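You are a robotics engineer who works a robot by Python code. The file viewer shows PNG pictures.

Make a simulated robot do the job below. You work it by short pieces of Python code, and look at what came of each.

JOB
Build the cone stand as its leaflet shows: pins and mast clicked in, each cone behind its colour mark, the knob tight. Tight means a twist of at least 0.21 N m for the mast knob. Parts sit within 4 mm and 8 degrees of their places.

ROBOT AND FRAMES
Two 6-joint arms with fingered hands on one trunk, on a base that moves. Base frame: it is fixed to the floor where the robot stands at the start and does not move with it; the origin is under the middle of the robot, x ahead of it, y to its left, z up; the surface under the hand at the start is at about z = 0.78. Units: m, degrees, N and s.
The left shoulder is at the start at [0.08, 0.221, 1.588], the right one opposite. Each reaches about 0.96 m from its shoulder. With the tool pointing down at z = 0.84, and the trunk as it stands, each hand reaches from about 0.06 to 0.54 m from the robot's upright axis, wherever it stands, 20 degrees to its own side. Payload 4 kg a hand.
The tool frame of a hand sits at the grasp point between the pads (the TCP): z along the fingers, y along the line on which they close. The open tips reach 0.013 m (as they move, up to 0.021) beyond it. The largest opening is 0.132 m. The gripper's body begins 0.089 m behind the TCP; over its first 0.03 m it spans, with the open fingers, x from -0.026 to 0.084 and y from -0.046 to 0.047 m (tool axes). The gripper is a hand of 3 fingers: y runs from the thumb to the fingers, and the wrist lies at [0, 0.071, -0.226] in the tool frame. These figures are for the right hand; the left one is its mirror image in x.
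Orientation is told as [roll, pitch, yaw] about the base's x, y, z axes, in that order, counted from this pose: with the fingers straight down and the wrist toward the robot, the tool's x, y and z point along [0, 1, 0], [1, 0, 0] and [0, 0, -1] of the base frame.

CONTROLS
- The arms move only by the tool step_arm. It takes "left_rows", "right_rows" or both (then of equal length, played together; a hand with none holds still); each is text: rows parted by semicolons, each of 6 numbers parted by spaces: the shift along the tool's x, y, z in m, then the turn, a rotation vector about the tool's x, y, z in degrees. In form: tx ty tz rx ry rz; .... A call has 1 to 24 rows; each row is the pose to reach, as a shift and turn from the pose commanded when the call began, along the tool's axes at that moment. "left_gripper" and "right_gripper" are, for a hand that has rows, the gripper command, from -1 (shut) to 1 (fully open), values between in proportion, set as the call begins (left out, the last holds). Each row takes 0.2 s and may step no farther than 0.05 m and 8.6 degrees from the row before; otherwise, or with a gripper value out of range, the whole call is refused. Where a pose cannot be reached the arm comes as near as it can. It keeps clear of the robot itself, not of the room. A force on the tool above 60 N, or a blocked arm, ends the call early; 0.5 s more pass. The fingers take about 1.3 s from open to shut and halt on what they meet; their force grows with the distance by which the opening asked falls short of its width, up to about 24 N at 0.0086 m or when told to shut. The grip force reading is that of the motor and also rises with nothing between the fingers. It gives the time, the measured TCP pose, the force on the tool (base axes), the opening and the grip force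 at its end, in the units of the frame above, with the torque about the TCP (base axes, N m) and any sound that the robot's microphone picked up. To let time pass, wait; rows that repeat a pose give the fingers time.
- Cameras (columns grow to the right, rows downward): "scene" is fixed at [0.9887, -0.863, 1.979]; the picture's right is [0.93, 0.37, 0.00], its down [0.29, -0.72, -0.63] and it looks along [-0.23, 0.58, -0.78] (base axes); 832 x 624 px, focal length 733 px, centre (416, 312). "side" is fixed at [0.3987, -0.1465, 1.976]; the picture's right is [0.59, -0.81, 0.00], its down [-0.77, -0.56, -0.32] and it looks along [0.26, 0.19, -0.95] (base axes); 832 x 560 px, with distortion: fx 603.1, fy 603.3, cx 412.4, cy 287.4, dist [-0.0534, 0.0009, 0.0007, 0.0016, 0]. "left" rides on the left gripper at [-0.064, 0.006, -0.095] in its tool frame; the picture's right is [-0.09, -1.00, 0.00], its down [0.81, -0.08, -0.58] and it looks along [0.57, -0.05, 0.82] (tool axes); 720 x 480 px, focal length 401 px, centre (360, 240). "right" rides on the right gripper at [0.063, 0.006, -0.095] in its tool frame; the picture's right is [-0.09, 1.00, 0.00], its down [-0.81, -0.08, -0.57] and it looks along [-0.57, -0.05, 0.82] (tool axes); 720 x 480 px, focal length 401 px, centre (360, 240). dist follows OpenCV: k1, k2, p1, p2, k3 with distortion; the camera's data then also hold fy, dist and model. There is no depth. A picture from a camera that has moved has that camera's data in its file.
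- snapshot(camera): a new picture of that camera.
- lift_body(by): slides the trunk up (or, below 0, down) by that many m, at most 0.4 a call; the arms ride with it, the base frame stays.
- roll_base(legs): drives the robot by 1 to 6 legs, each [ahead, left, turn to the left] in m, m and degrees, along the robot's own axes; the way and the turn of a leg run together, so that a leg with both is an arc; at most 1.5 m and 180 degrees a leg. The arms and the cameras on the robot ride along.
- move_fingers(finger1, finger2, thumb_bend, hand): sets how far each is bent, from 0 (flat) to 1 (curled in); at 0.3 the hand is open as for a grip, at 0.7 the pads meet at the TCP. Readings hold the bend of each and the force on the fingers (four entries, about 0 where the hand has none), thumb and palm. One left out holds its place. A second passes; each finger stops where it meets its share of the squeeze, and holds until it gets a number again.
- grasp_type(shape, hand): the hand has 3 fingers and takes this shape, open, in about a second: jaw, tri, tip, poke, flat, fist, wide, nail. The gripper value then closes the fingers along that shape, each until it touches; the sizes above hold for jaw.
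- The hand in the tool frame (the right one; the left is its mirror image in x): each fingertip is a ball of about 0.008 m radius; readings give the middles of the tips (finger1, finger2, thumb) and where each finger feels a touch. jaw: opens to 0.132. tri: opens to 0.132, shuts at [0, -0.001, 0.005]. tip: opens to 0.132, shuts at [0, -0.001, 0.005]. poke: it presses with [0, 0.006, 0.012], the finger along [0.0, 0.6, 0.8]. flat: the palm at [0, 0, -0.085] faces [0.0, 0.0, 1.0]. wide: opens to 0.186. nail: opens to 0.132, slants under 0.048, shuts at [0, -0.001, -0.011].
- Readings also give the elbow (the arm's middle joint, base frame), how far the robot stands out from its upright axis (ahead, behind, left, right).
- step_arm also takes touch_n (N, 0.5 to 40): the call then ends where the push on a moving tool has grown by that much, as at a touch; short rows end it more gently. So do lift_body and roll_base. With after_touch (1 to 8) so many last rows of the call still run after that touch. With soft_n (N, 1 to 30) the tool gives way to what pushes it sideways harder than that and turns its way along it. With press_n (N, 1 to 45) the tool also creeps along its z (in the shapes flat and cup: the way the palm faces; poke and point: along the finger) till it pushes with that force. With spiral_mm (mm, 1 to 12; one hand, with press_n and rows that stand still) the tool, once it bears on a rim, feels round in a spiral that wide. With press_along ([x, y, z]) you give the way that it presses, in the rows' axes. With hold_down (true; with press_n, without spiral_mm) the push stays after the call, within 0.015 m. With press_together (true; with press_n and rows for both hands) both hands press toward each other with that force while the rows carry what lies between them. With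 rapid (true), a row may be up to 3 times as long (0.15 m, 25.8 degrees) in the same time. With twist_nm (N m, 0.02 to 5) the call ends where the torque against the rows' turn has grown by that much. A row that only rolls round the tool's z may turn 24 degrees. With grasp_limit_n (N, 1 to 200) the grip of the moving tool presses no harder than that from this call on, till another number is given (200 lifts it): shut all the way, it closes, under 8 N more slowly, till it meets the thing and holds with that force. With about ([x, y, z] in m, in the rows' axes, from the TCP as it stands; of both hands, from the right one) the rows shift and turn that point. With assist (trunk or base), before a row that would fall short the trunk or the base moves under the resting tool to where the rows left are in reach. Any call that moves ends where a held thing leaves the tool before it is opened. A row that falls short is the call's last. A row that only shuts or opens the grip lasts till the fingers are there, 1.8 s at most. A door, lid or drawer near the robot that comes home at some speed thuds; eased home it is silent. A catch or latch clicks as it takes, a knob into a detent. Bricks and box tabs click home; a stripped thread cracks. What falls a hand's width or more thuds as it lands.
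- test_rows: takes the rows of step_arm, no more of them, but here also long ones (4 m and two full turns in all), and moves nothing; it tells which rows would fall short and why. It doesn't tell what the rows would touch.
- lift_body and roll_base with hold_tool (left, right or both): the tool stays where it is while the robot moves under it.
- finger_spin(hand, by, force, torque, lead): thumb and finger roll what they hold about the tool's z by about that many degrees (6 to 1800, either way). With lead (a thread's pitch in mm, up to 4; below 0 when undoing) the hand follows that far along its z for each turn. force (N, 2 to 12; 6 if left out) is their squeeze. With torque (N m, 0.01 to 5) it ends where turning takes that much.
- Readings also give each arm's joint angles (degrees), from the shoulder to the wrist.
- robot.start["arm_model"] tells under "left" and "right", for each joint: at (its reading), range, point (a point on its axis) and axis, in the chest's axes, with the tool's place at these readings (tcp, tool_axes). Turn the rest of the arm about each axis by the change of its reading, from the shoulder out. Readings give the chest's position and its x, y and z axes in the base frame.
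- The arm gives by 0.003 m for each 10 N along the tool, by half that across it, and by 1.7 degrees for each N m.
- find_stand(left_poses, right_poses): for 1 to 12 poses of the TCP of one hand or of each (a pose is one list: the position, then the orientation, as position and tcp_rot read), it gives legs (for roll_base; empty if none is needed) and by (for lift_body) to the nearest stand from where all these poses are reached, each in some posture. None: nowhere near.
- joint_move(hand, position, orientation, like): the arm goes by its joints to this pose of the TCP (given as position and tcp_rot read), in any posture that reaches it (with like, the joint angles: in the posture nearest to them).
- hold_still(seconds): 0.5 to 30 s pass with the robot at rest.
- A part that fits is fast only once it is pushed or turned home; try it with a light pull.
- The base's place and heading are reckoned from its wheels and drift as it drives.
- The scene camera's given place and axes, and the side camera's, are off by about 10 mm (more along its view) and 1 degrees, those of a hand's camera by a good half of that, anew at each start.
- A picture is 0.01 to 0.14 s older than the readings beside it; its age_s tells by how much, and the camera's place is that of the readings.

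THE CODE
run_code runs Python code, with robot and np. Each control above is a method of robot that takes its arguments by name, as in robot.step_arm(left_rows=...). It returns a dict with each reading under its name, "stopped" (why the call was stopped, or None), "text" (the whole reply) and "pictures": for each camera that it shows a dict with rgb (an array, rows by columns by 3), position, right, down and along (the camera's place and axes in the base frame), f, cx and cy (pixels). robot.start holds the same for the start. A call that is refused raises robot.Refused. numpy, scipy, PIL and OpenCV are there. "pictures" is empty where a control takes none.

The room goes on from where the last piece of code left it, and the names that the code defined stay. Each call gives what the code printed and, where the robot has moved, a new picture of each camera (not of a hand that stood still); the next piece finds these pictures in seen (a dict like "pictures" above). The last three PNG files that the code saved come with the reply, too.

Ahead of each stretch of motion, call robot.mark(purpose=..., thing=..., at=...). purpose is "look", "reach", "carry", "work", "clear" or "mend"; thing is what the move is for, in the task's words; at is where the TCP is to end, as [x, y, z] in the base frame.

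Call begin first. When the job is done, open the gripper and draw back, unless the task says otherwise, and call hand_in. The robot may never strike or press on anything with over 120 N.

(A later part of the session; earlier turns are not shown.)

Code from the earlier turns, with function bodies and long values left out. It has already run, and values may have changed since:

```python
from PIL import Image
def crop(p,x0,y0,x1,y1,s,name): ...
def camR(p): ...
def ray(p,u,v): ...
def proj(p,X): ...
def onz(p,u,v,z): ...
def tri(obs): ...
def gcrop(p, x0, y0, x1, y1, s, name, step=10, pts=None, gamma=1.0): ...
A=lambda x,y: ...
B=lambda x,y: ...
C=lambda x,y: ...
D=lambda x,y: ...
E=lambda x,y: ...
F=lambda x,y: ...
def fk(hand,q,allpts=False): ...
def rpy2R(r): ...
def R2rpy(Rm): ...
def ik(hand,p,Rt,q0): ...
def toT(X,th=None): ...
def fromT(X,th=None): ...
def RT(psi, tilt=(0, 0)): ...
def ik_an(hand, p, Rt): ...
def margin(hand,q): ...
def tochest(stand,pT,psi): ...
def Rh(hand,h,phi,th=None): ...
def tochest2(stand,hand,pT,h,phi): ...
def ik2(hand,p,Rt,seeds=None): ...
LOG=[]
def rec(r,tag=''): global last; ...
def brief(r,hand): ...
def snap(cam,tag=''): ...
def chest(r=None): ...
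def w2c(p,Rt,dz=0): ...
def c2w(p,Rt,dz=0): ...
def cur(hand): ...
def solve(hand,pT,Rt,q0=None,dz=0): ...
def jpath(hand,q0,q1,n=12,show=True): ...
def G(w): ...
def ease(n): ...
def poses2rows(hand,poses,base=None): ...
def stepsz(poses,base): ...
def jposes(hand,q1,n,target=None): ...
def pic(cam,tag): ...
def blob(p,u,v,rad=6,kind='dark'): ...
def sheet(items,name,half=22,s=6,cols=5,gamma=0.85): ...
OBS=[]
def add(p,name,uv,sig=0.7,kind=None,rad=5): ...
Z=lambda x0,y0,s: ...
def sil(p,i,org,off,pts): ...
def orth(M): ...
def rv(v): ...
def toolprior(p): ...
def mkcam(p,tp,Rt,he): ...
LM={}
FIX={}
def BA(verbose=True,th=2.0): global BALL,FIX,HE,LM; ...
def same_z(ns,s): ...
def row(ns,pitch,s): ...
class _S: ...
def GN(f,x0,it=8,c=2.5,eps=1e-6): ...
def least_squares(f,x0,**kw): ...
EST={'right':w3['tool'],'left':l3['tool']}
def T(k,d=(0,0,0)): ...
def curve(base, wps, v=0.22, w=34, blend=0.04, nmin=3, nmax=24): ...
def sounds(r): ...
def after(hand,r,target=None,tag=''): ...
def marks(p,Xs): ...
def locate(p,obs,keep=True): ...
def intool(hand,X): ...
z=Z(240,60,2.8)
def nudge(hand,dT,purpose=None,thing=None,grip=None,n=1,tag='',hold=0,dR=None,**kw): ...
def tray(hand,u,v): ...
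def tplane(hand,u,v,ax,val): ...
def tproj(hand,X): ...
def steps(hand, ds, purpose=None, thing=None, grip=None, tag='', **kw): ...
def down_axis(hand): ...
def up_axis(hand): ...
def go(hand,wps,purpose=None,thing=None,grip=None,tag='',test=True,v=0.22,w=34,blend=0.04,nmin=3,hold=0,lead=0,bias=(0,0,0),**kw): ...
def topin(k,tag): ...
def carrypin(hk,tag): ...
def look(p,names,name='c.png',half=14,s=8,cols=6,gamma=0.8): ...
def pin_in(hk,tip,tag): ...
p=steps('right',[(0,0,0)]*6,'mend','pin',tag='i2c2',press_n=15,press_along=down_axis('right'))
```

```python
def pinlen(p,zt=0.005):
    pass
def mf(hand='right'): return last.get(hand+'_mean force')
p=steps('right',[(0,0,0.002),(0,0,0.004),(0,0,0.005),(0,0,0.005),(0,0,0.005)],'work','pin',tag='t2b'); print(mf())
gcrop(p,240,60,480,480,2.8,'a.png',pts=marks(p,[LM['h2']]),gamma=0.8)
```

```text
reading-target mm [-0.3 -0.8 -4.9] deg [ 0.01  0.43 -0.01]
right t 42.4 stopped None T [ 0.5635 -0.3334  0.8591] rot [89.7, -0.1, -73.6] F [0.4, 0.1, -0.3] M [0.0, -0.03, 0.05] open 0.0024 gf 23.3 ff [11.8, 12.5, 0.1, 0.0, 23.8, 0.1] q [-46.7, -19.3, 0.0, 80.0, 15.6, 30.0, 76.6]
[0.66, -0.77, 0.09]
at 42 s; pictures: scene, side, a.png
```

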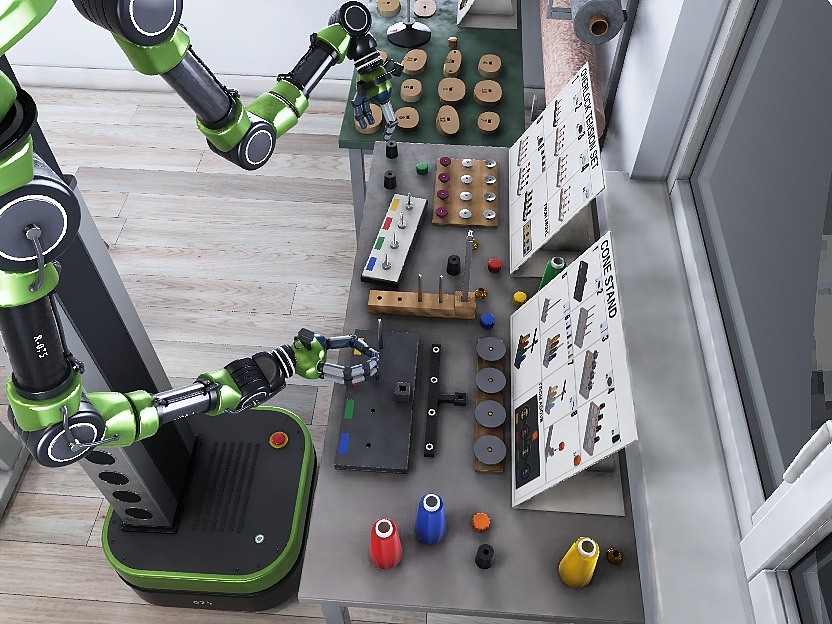

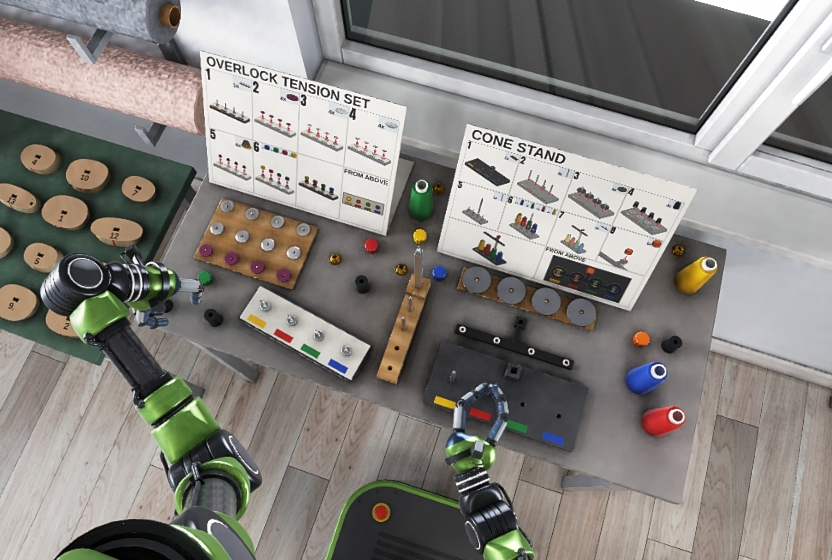

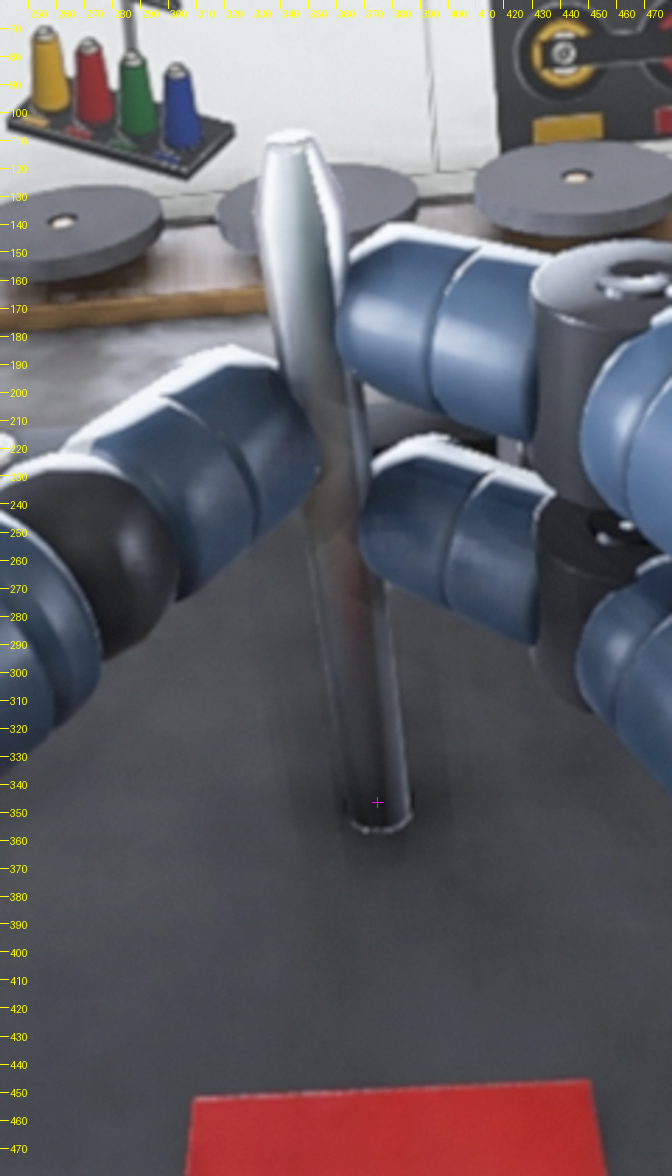

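```python
p=steps('right',[(0,0,0.001),(0,0,0.002),(0,0,0.002),(0,0,0.002)],'work','pin',tag='t2c'); print(mf())
gcrop(p,240,60,480,480,2.8,'a.png',pts=marks(p,[LM['h2']]),gamma=0.8)
```

```text
reading-target mm [ 0.1  0.1 -1.6] deg [-0.    0.04 -0.05]
right t 43.5 stopped None T [ 0.5636 -0.3333  0.8595] rot [89.7, -0.1, -73.7] F [0.9, 0.0, -6.2] M [-0.03, 0.01, 0.01] open 0.0024 gf 23.8 ff [11.7, 12.6, 0.0, 0.1, 24.0, 0.0] q [-46.8, -19.4, 0.0, 80.2, 15.8, 29.8, 76.4]
[0.61, -0.68, -4.53]
at 44 s; pictures: scene, side, a.png
```

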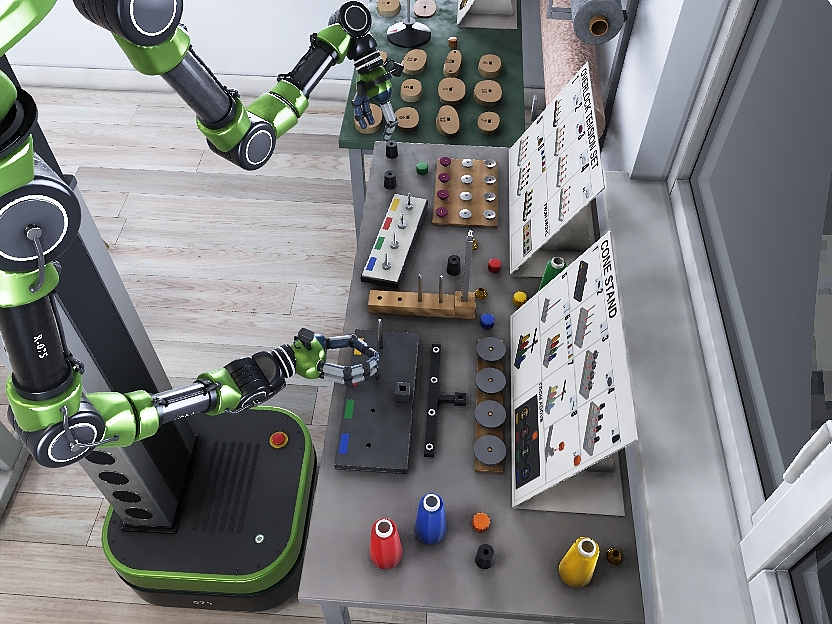

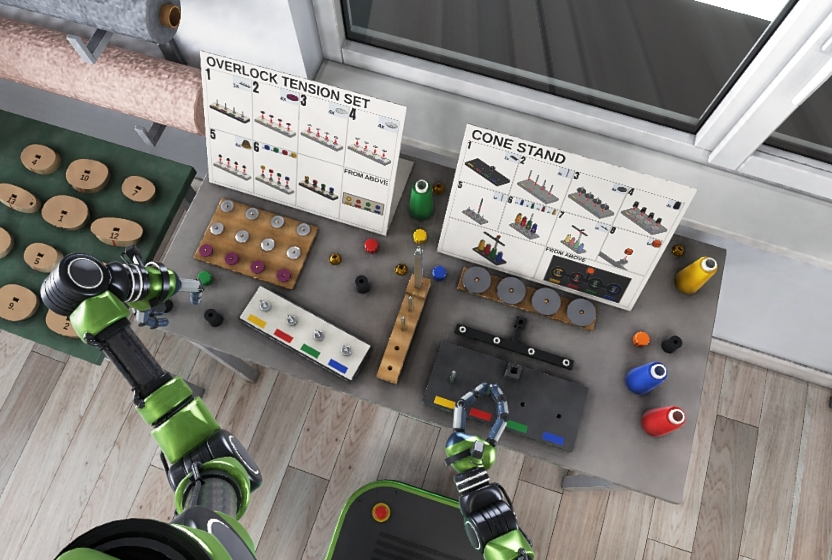

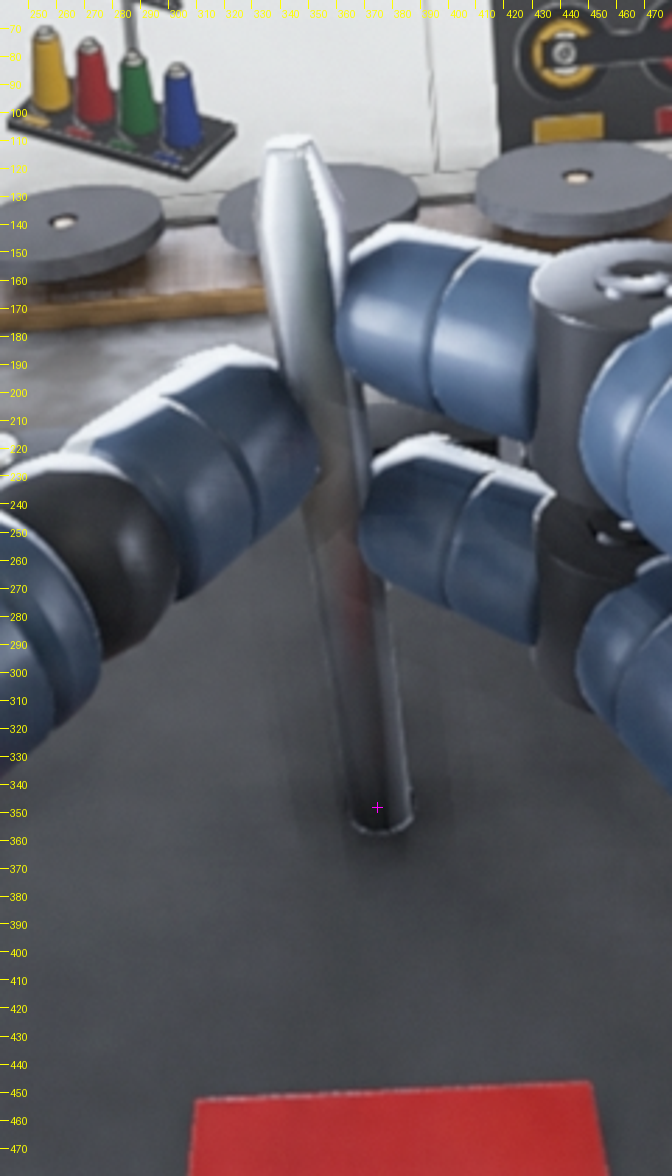

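```python
p=topin('p3b','g3')
PLATE=['h1','h2','h3','h4','my','mr','mg','mb','sock']
LM0={k:LM[k].copy() for k in LM}
def fixcam(cam):
    q=dict(robot.snapshot(camera=cam)['pictures'][cam]); c=dict(FIX[cam]); c['rgb']=q['rgb']; return c
REF={(o[0]['cam'],o[1]):np.array(o[2:4])-proj(FIX[o[0]['cam']],LM0[o[1]]) for o in OBS if o[0]['cam'] in FIX and o[1] in PLATE}
def plate(use=(('side','my'),('side','mr'),('side','mg'),('side','mb'),('scene','my'),('scene','mr'),('scene','mg'),('scene','mb')),update=True):
    cams={c:fixcam(c) for c in('side','scene')}; ob=[]
    for c,k in use:
        u=proj(cams[c],LM[k])
        try: uv=np.array(blob(cams[c],*u,14,'col'))-REF[(c,k)]
        except Exception as e: continue
        ob.append((c,k,uv))
    c0=np.mean([LM0[k] for k in('h1','h4')],axis=0)
    def tf(x,X): return c0+rv([0,0,x[2]])@(X-c0)+[x[0],x[1],0]
    s=GN(lambda x:np.concatenate([(proj(cams[c],tf(x,LM0[k]))-uv)/0.12 for c,k,uv in ob]),np.zeros(3),c=1.5)
    print('plate shift mm',toT([s.x[0],s.x[1],0])[:2]*1000,'deg',np.degrees(s.x[2]),'res',np.round(s.fun*0.12,1))
    if update:
        for k in PLATE: LM[k]=tf(s.x,LM0[k])
    return s.x
plate();
```

```text
reading-target mm [-1.4  0.9 -0.9] deg [ 0.04 -0.2   0.05]
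right t 47.9 stopped None T [ 0.633  -0.1402  0.8566] rot [90.2, 0.0, -73.6] F [0.9, 0.6, -0.2] M [-0.02, 0.0, 0.03] open 0.0251 gf 0.0 ff [0.1, 0.1, 0.0, 0.0, 0.1, 0.0] q [-58.4, 12.6, 0.0, 45.4, 33.3, 37.0, 62.1]
plate shift mm [-0.0175 -0.0502] deg 0.0021414597892977245 res [-0.  -0.  -0.1 -0.   0.  -0.   0.   0.  -0.  -0.1 -0.   0.1  0.  -0.  -0.   0. ]
at 48 s; pictures: scene, right, side, a.png
```

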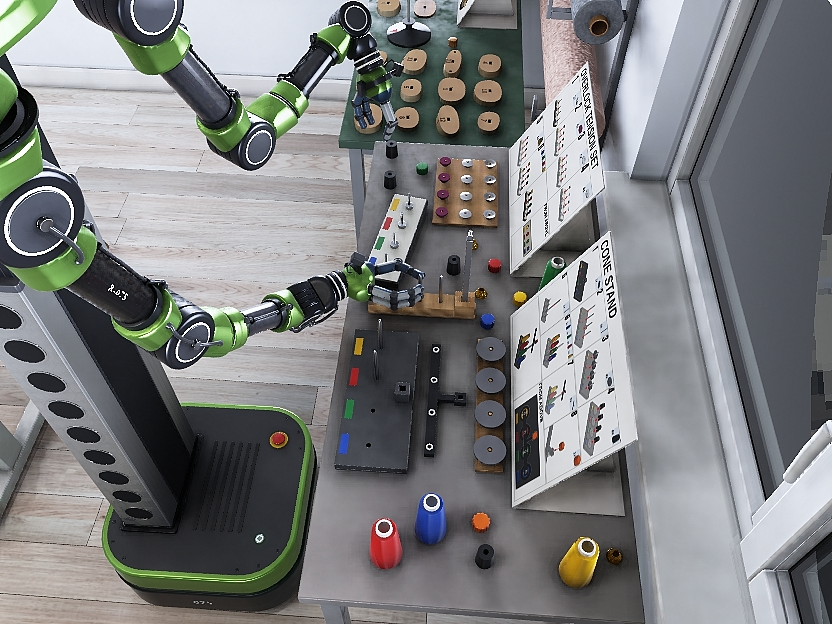

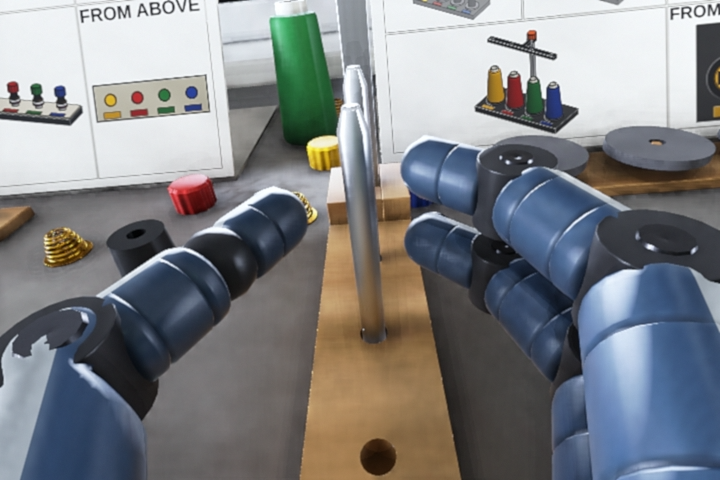

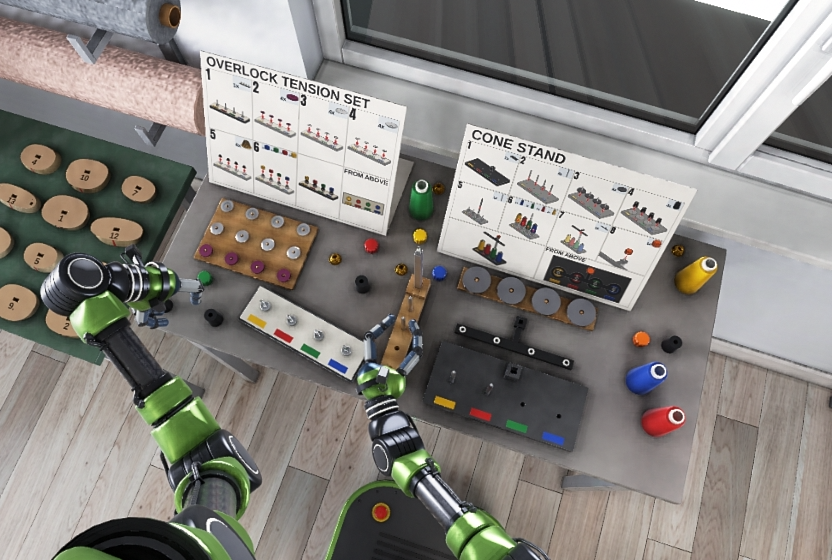

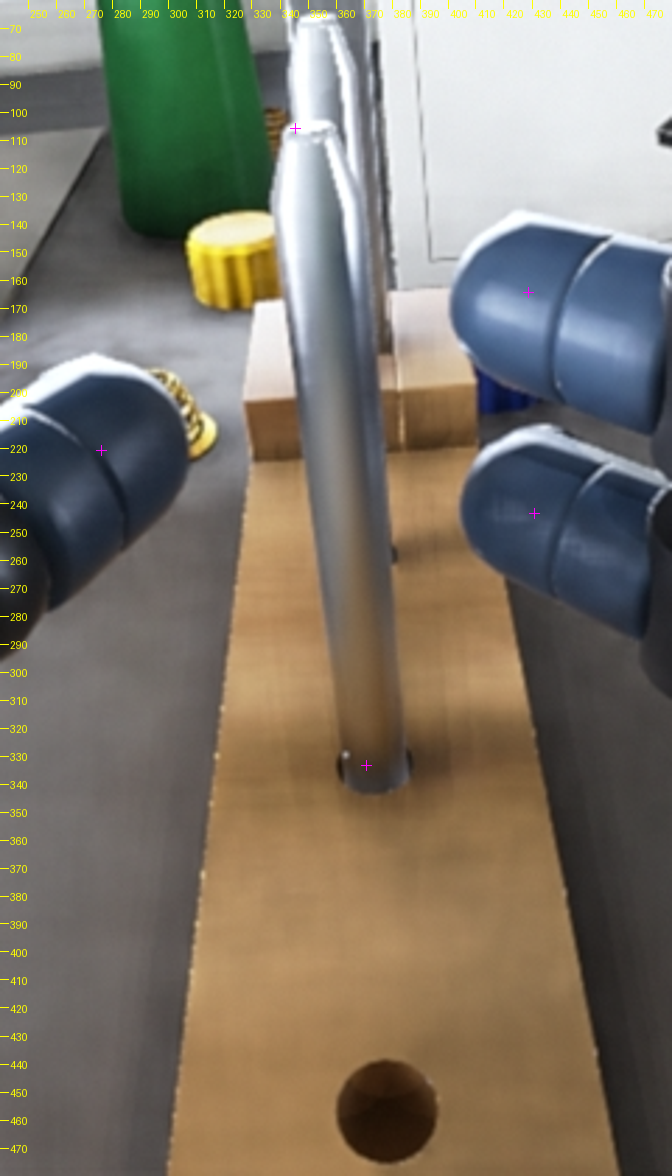

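```python
locate(p,[('p3',z(309,130),1),('p3b',z(375,766),1),('p2b',z(387,1111),0.8),('k3',blob(p,136,234,8),0.7),('p4',z(322,22),1),('yelk',z(243,231),1.5)])
it=intool('right',LM['p3b']); print(intool('right',LM['p3']),it)
p=nudge('right',(it[2]-0.0047,-(it[1]-0.0004),0),grip=-1,tag='g3c'); pg=p
gcrop(p,345,300,410,360,10,'c.png',step=5,gamma=0.8)
if min(last['right_finger forces'][:2])>6:
    Image.fromarray(p['rgb']).save('g.png')
    p=carrypin('h3','o3')
    look(p,['d1','d2','d3','d4','bluek','yelk','lf_bl','lf_br','green','knob','k4','e1','e4','mb_fr','h3'],'c.png')
```

```text
located T [ 0.6332 -0.1397  0.8578] shift mm [0.2 0.7 0.7] [ 0.01 -0.04  0.01] {'p3': [-0.1, 0.3], 'p3b': [0.0, -0.3], 'p2b': [0.3, 0.3], 'k3': [0.3, -0.7], 'p4': [-1.1, -0.3], 'yelk': [-1.5, 0.7]}
[0.0287 0.0018 0.0055] [-0.0494  0.0019  0.005 ]
   reading-target mm [ 1.  -1.1 -0.6] deg [0.02 0.08 0.  ]
right t 48.8 stopped None T [ 0.6346 -0.1426  0.8561] rot [90.2, 0.0, -73.6] F [-0.5, 0.1, -0.1] M [0.02, 0.03, -0.02] open 0.0044 gf 0.1 ff [1.1, 0.0, 0.0, 0.0, 1.1, 0.0] q [-58.1, 12.4, 0.0, 45.9, 33.0, 36.7, 62.3]
at 49 s; pictures: scene, right, side, c.png
```

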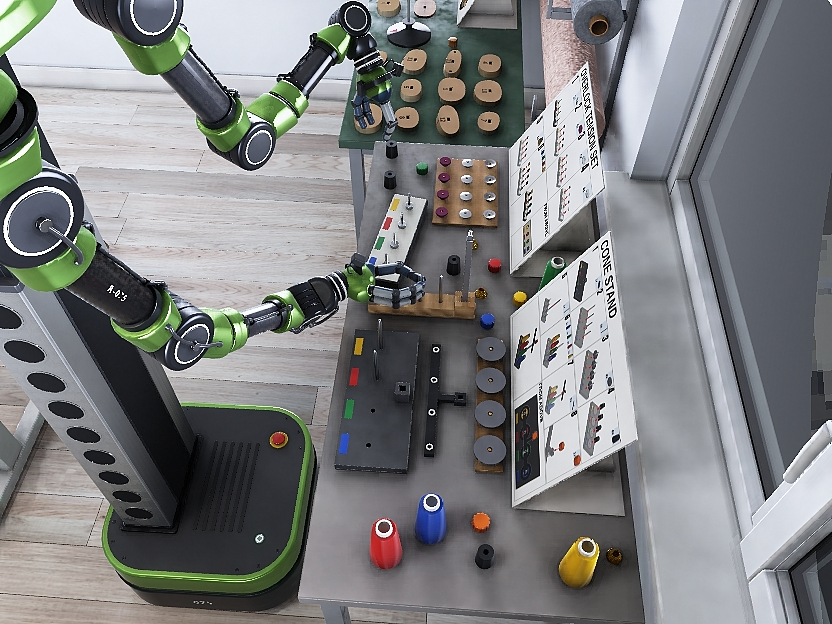

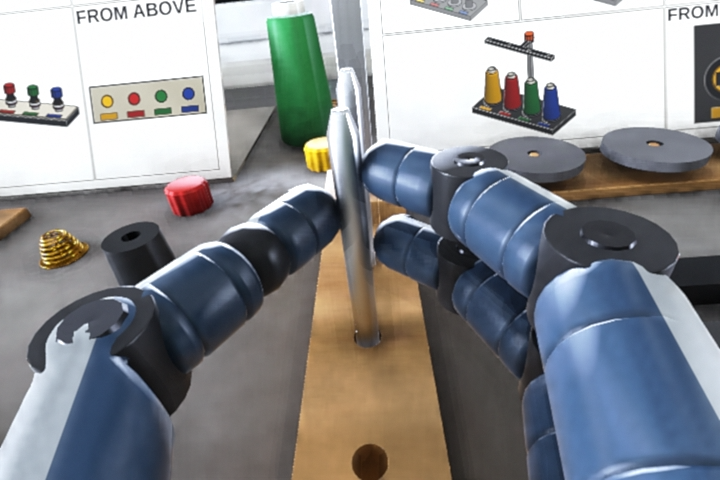

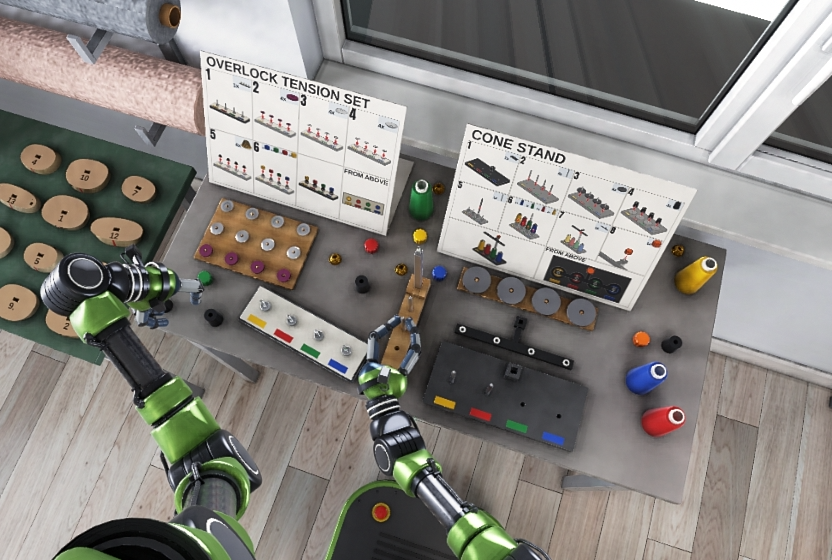

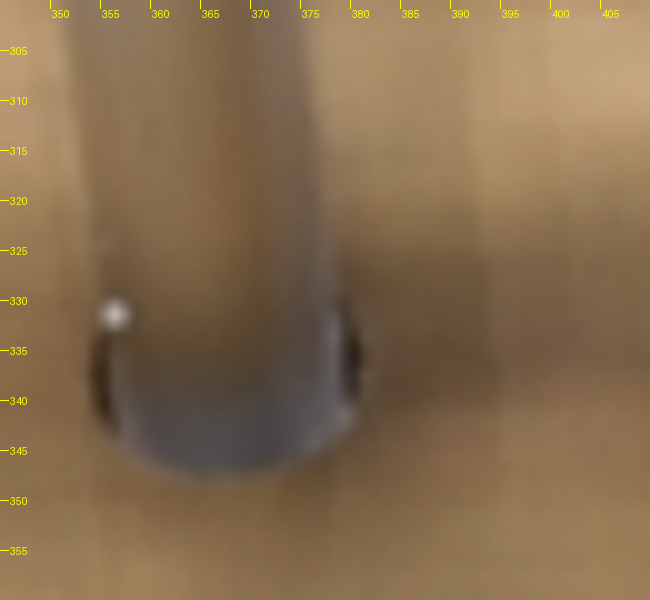

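```python
e0=EST['right']
p=after('right',robot.hold_still(seconds=0.5),None,'g3d'); pg=p; print(p['tips'],last.get('right_touch'))
gcrop(p,345,300,410,360,10,'g1.png',step=5,gamma=0.8)
if min(last['right_finger forces'][:2])>6:
    locate(p,[('p2b',blob(p,369.5,462,24),1.5),('k3',blob(p,131,237,8),0.7),('d1',(534,154),1.5),('d2',(655,144),1.5)],keep=False)
    zg=toT(EST['right'][0])[2]
    p=carrypin('h3','o3')
    look(p,['d1','d2','d3','d4','bluek','yelk','lf_bl','lf_br','green','knob','k4','e1','e4','mb_fr','h3'],'c.png')
```

```text
right t 49.3 stopped None T [ 0.6346 -0.1426  0.856 ] rot [90.2, 0.0, -73.6] F [-0.4, 0.3, 0.1] M [0.0, 0.0, -0.02] open 0.0029 gf 24.2 ff [8.8, 8.4, 0.0, 0.1, 17.6, 0.1] q [-58.1, 12.4, 0.0, 45.9, 33.0, 36.7, 62.3]
[[ 0.0119  0.0088  0.0051]
 [-0.0117  0.0087  0.0043]
 [ 0.0005 -0.0108  0.0042]] [[0.0113, 0.004, 0.0041], [-0.0123, 0.004, 0.004], [-0.0002, -0.0046, 0.0037]]
located T [ 0.6345 -0.1421  0.8581] shift mm [0.  0.3 1. ] [ 0.05 -0.02  0.  ] {'p2b': [-0.1, 0.5], 'k3': [-0.1, -0.4], 'd1': [0.8, -0.2], 'd2': [-0.9, -0.2]}
   reading-target mm [0.1 1.4 0.3] deg [-0.16  0.23  0.11]
right t 52.9 stopped None T [ 0.5636 -0.4059  0.8883] rot [89.8, -0.2, -73.6] F [-0.7, 0.8, -0.3] M [0.01, 0.0, -0.03] open 0.0033 gf 24.2 ff [11.9, 12.0, 0.0, 0.0, 24.0, 0.0] q [-27.2, -27.7, 0.0, 90.9, -25.1, 29.1, 112.3]
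at 53 s; pictures: scene, right, side, a.png, b.png, c.png
```

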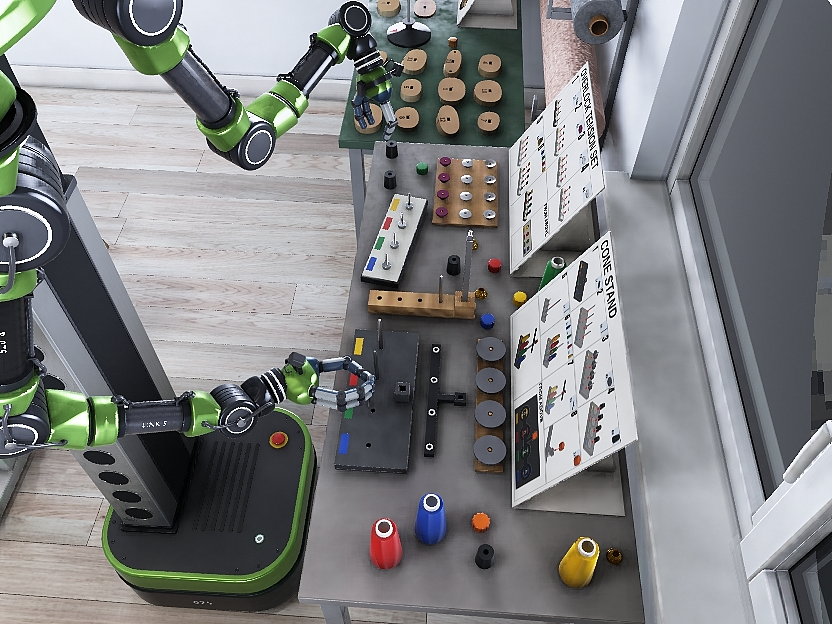

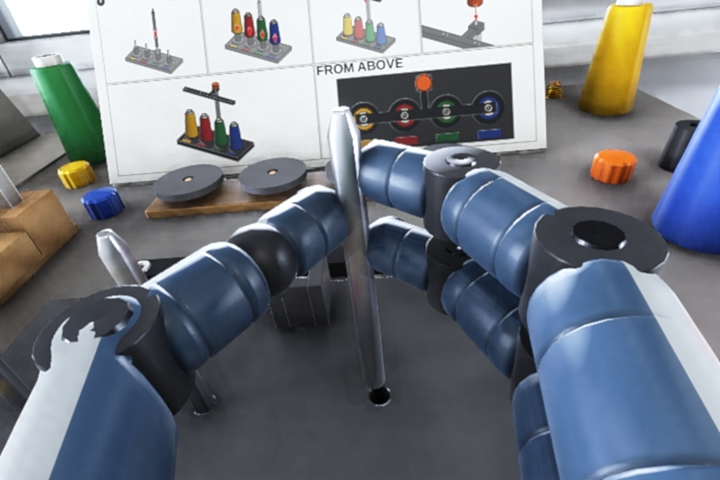

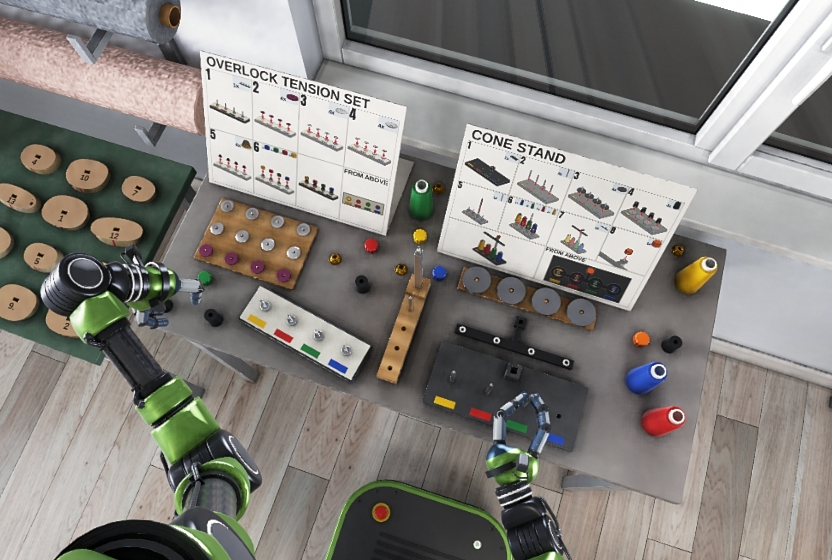

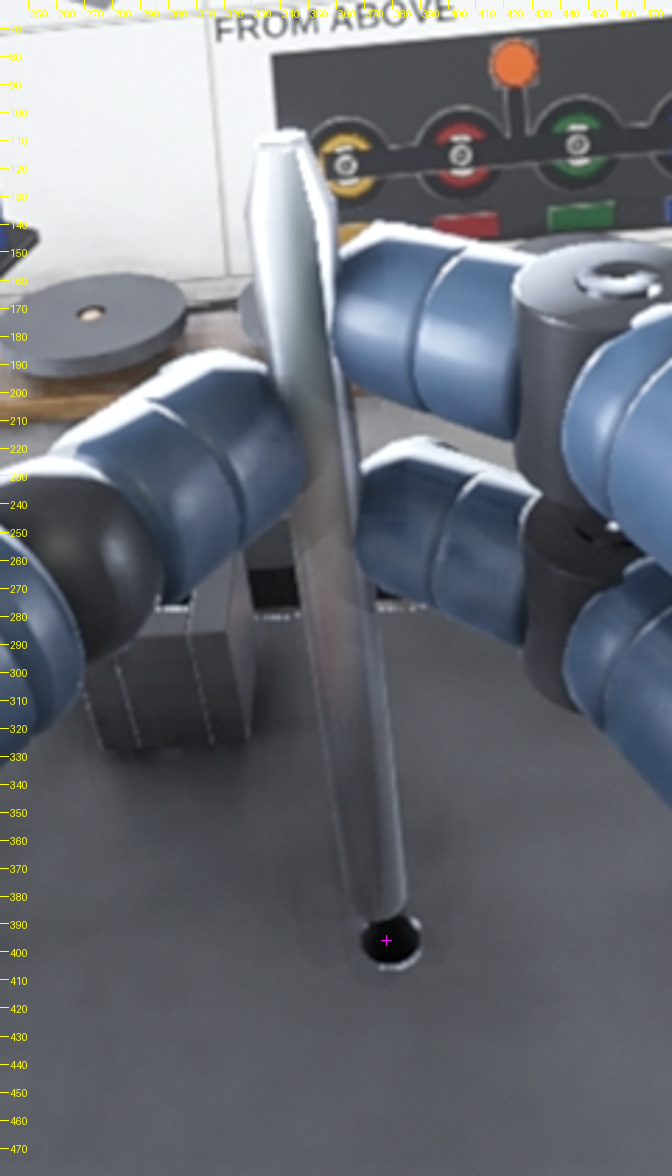

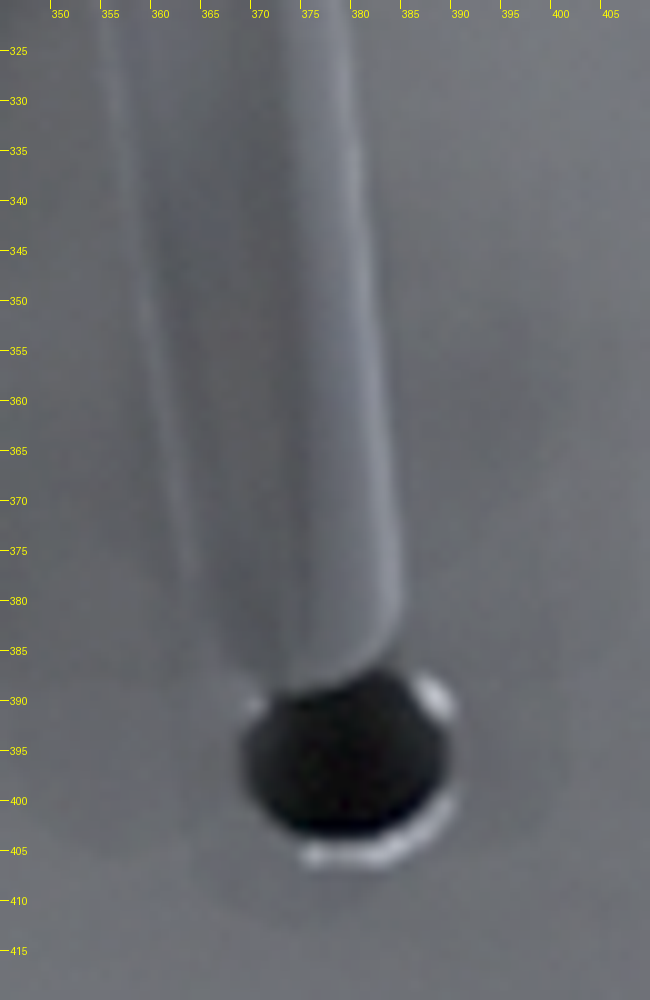

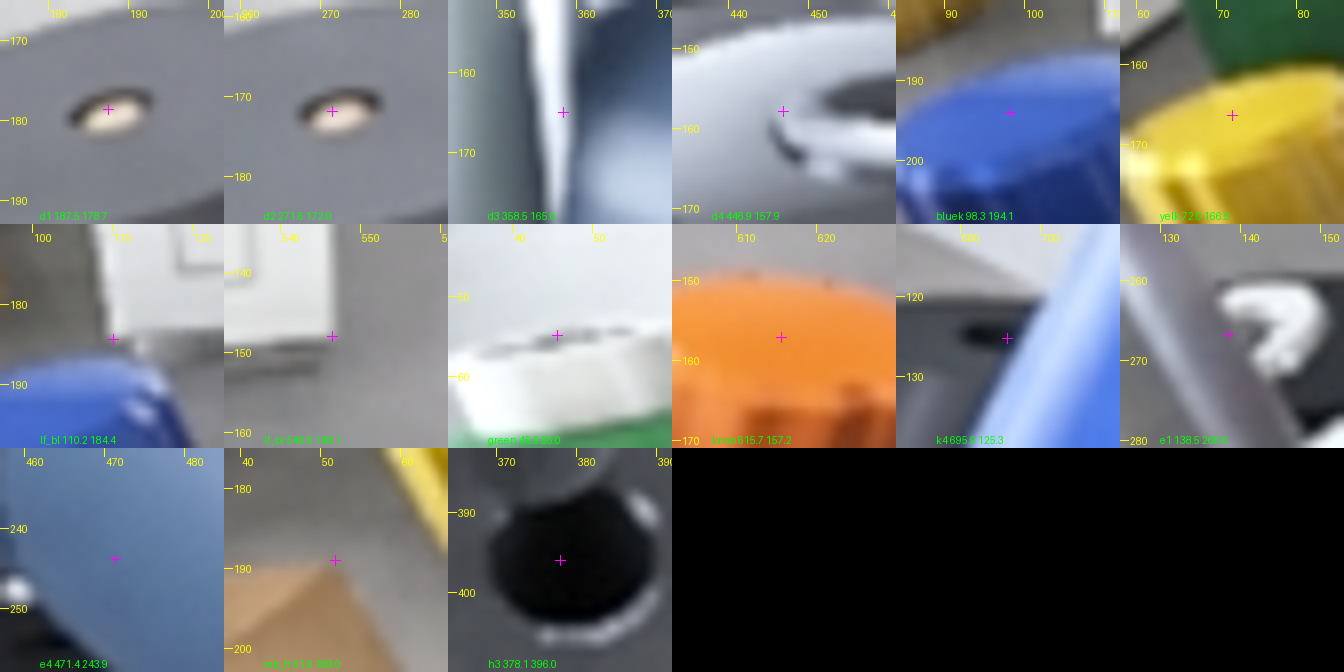

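```python
locate(p,[('h3',(379.3,394.8),0.5),('d1',(187.6,179),0.7),('d2',(272.6,172.2),0.7),('lf_bl',(110,184.6),1),('lf_br',(546.6,148.8),1.5),('green',(46,55.8),1),('mb_fr',(52,189.6),1),('knob',(615.7,157.2),1.2)])
xt=-(0.0703+zg-0.8578)
tip=tplane('right',374.6,380.7,0,xt); top=tplane('right',*z(281,138),0,xt+0.0994)
print(xt,tip,top,last['right_touch'],tip+(top-tip)*(-xt/0.0994))
ax=EST['right'][1]@(top-tip)/np.linalg.norm(top-tip); print('axis table',toT(ax))
print(tplane('right',*Z(240,60,2.8)(289,129),0,0.0291))
```

```text
located T [ 0.5637 -0.406   0.8892] shift mm [-0.5 -0.1 -0.1] [ 0.03 -0.06 -0.08] {'h3': [-0.0, 0.3], 'd1': [0.3, -0.2], 'd2': [-0.6, -0.1], 'lf_bl': [0.5, 0.1], 'lf_br': [-0.2, -0.8], 'green': [-0.1, -0.4], 'mb_fr': [0.5, -0.4], 'knob': [-0.2, -0.1]}
-0.07056064083304325 [-0.0706  0.0006  0.0011] [ 0.0288 -0.0004  0.0037] [[0.0112, 0.0041, 0.0045], [-0.0121, 0.0038, 0.0037], [0.0003, -0.004, 0.0047]] [ 0.     -0.0001  0.003 ]
axis table [0.0291 0.013  0.9995]
[0.0291 0.0002 0.0051]
at 53 s; pictures: none, as the robot has not moved
```

```python
def upright(axw):
    axw=axw/np.linalg.norm(axw); c=np.cross(axw,[0,0,1.]); s=np.linalg.norm(c)
    return c/max(s,1e-12)*np.arcsin(s)
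def runposes(hand,ps,purpose=None,thing=None,grip=None,tag='',**kw):
    if purpose: robot.mark(purpose=purpose,thing=thing,at=[float(x) for x in ps[-1][0]])
    a={hand+'_rows':poses2rows(hand,ps,EST[hand])}; a.update(kw)
    if grip is not None: a[hand+'_gripper']=grip
    return after(hand,robot.step_arm(**a),ps[-1] if 'press_n' not in kw else None,tag)
def pull(hand,thing,tag,extra=0.003):
    F=last[hand+'_force'][2]; u=0.0004*F+extra
    p=steps(hand,[(0,0,u*0.45),(0,0,u*0.8),(0,0,u),(0,0,u),(0,0,u)],'work',thing,tag=tag); print('pull',mf(hand)); return p
def pin_in(hk,tip,top,tag):
    tp,Rt=EST['right']; R2=rv(upright(Rt@(top-tip)))@Rt
    X=tp+Rt@tip; gap=X[2]-LM[hk][2]; print('tip to hole mm',toT(LM[hk]-X)*1000)
    hs=[gap*0.65,gap*0.32,0.002,-0.001,-0.004,-0.008,-0.012,-0.016]
    p=runposes('right',[(LM[hk]+[0,0,h_]-R2@tip,R2) for h_ in hs],'work','pin',tag=tag,touch_n=5)
    tp,Rt=EST['right']; depth=LM[hk][2]-(tp+Rt@tip)[2]; print('depth mm',depth*1000)
    if depth>0.007:
        p=steps('right',[(0,0,0)]*5,'work','pin',tag=tag+'c',press_n=15,press_along=down_axis('right'))
        if 'snap' in last['text']: p=pull('right','pin',tag+'t')
    gcrop(p,240,60,480,480,2.8,'a.png',pts=marks(p,[LM[hk]]),gamma=0.8)
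    return p
p=pin_in('h3',tip,top,'i3')
```

```text
tip to hole mm [  4.5502  -0.9596 -15.9682]
right t 54.8 stopped stopped in row 7 (right hand): the force on the tool changed by as much as was asked; the commanded pose now lies on the row's line, as far along as the tool got T [ 0.5678 -0.4088  0.8725] rot [91.8, 0.6, -73.6] F [0.5, -0.7, 2.7] M [-0.04, -0.02, 0.02] open 0.0036 gf 23.6 ff [12.0, 12.2, 0.1, 0.1, 24.4, 0.0] q [-25.5, -25.3, 0.0, 84.7, -24.3, 34.9, 110.1]
  >> stopped in row 7 (right hand): the force on the tool changed by as much as was asked; the commanded pose now lies on the row's line, as far along as the tool got
depth mm 0.039928207127060134
at 55 s; pictures: scene, right, side, a.png
```

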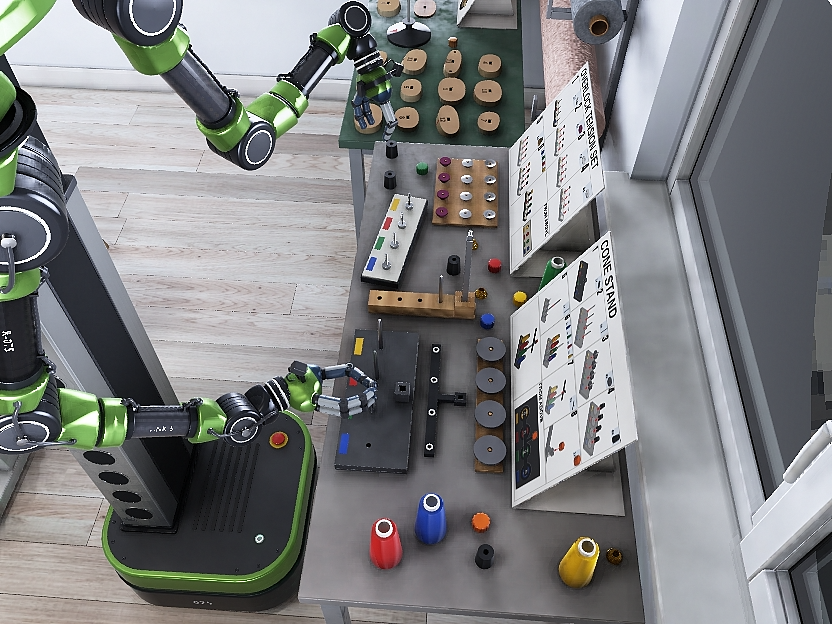

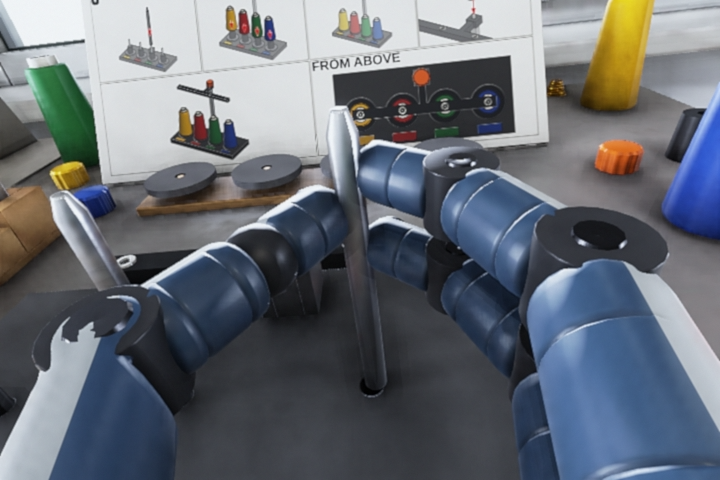

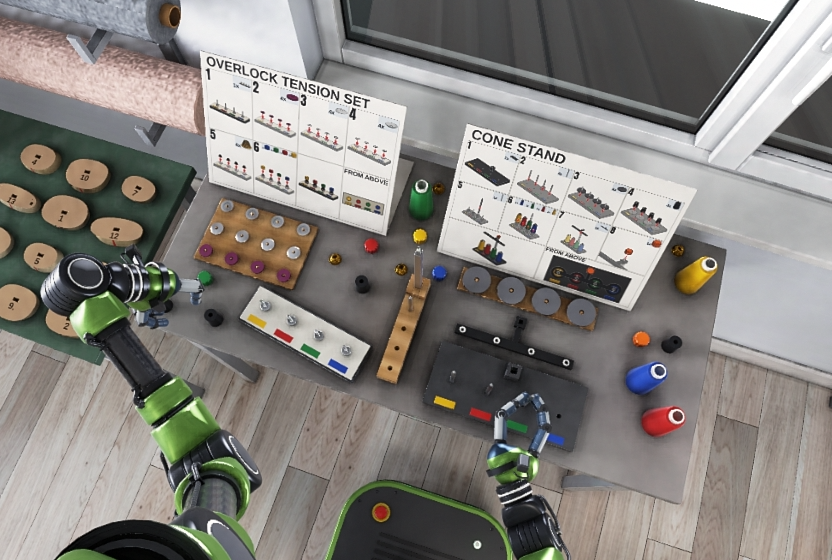

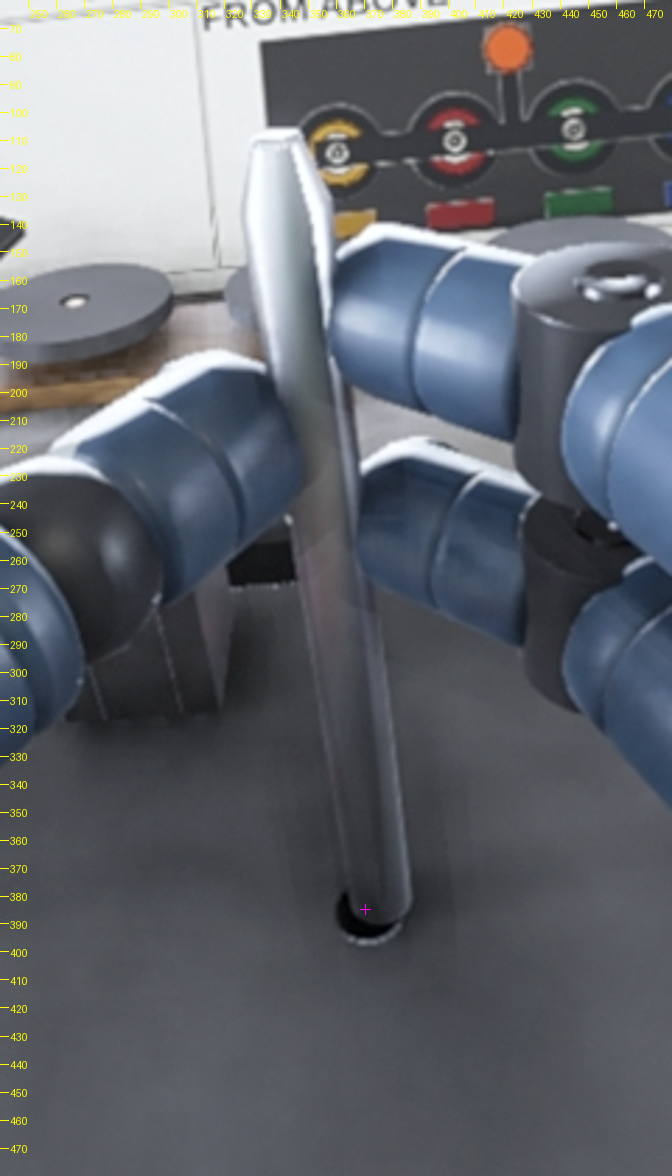

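```python
gcrop(p,345,350,410,410,10,'b.png',step=5,gamma=0.6)
zpl=LM['h3'][2]
d=toT(onz(p['cal'],371.6,386.4,zpl)-onz(p['cal'],376.3,381.2,zpl)); print(d*1000)
p=steps('right',[(0,0,0.003),(d[0],d[1],0.003),(d[0],d[1],0.001),(d[0],d[1],-0.002),(d[0],d[1],-0.005),(d[0],d[1],-0.009),(d[0],d[1],-0.013),(d[0],d[1],-0.016)],'mend','pin',tag='i3b',touch_n=6)
tp,Rt=EST['right']; depth=LM['h3'][2]-(tp+Rt@tip)[2]; print('depth mm',depth*1000)
if depth>0.007:
    p=steps('right',[(0,0,0)]*5,'work','pin',tag='i3c',press_n=15,press_along=down_axis('right'))
    if 'snap' in last['text']: p=pull('right','pin','i3t')
gcrop(p,240,60,480,480,2.8,'a.png',pts=marks(p,[LM['h3']]),gamma=0.8)
```

```text
[-2.1135  1.7812  0.    ]
right t 57.1 stopped stopped in row 8 (right hand): the force on the tool changed by as much as was asked; the commanded pose now lies on the row's line, as far along as the tool got T [ 0.5645 -0.4081  0.8637] rot [91.9, 0.6, -73.5] F [-0.5, 0.8, 0.4] M [-0.01, 0.01, 0.03] open 0.0036 gf 23.2 ff [12.3, 12.0, 0.0, 0.0, 24.5, 0.0] q [-26.2, -24.5, 0.0, 82.1, -22.1, 36.5, 107.7]
  >> stopped in row 8 (right hand): the force on the tool changed by as much as was asked; the commanded pose now lies on the row's line, as far along as the tool got
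depth mm 9.402576079603708
right t 58.4 stopped None T [ 0.5654 -0.4074  0.8577] rot [92.1, 0.6, -73.4] F [-0.9, -0.9, 12.2] M [-0.04, -0.03, -0.03] open 0.0032 gf 24.0 ff [11.5, 12.6, 0.0, 0.1, 23.5, 0.0] q [-26.0, -23.6, 0.0, 80.3, -22.2, 37.5, 107.4]
  >> heard: snap
   reading-target mm [-0.5 -1.5 -6.1] deg [-0.09  0.75 -0.15]
right t 59.5 stopped None T [ 0.5656 -0.4091  0.8602] rot [91.4, 0.5, -73.5] F [1.3, -0.3, -2.7] M [0.01, 0.01, 0.01] open 0.0032 gf 24.5 ff [11.8, 11.7, 0.0, 0.0, 23.5, 0.1] q [-26.1, -24.4, 0.0, 81.7, -22.4, 36.4, 108.2]
pull [0.8, 0.42, -1.89]
at 60 s; pictures: scene, right, side, b.png, a.png
```

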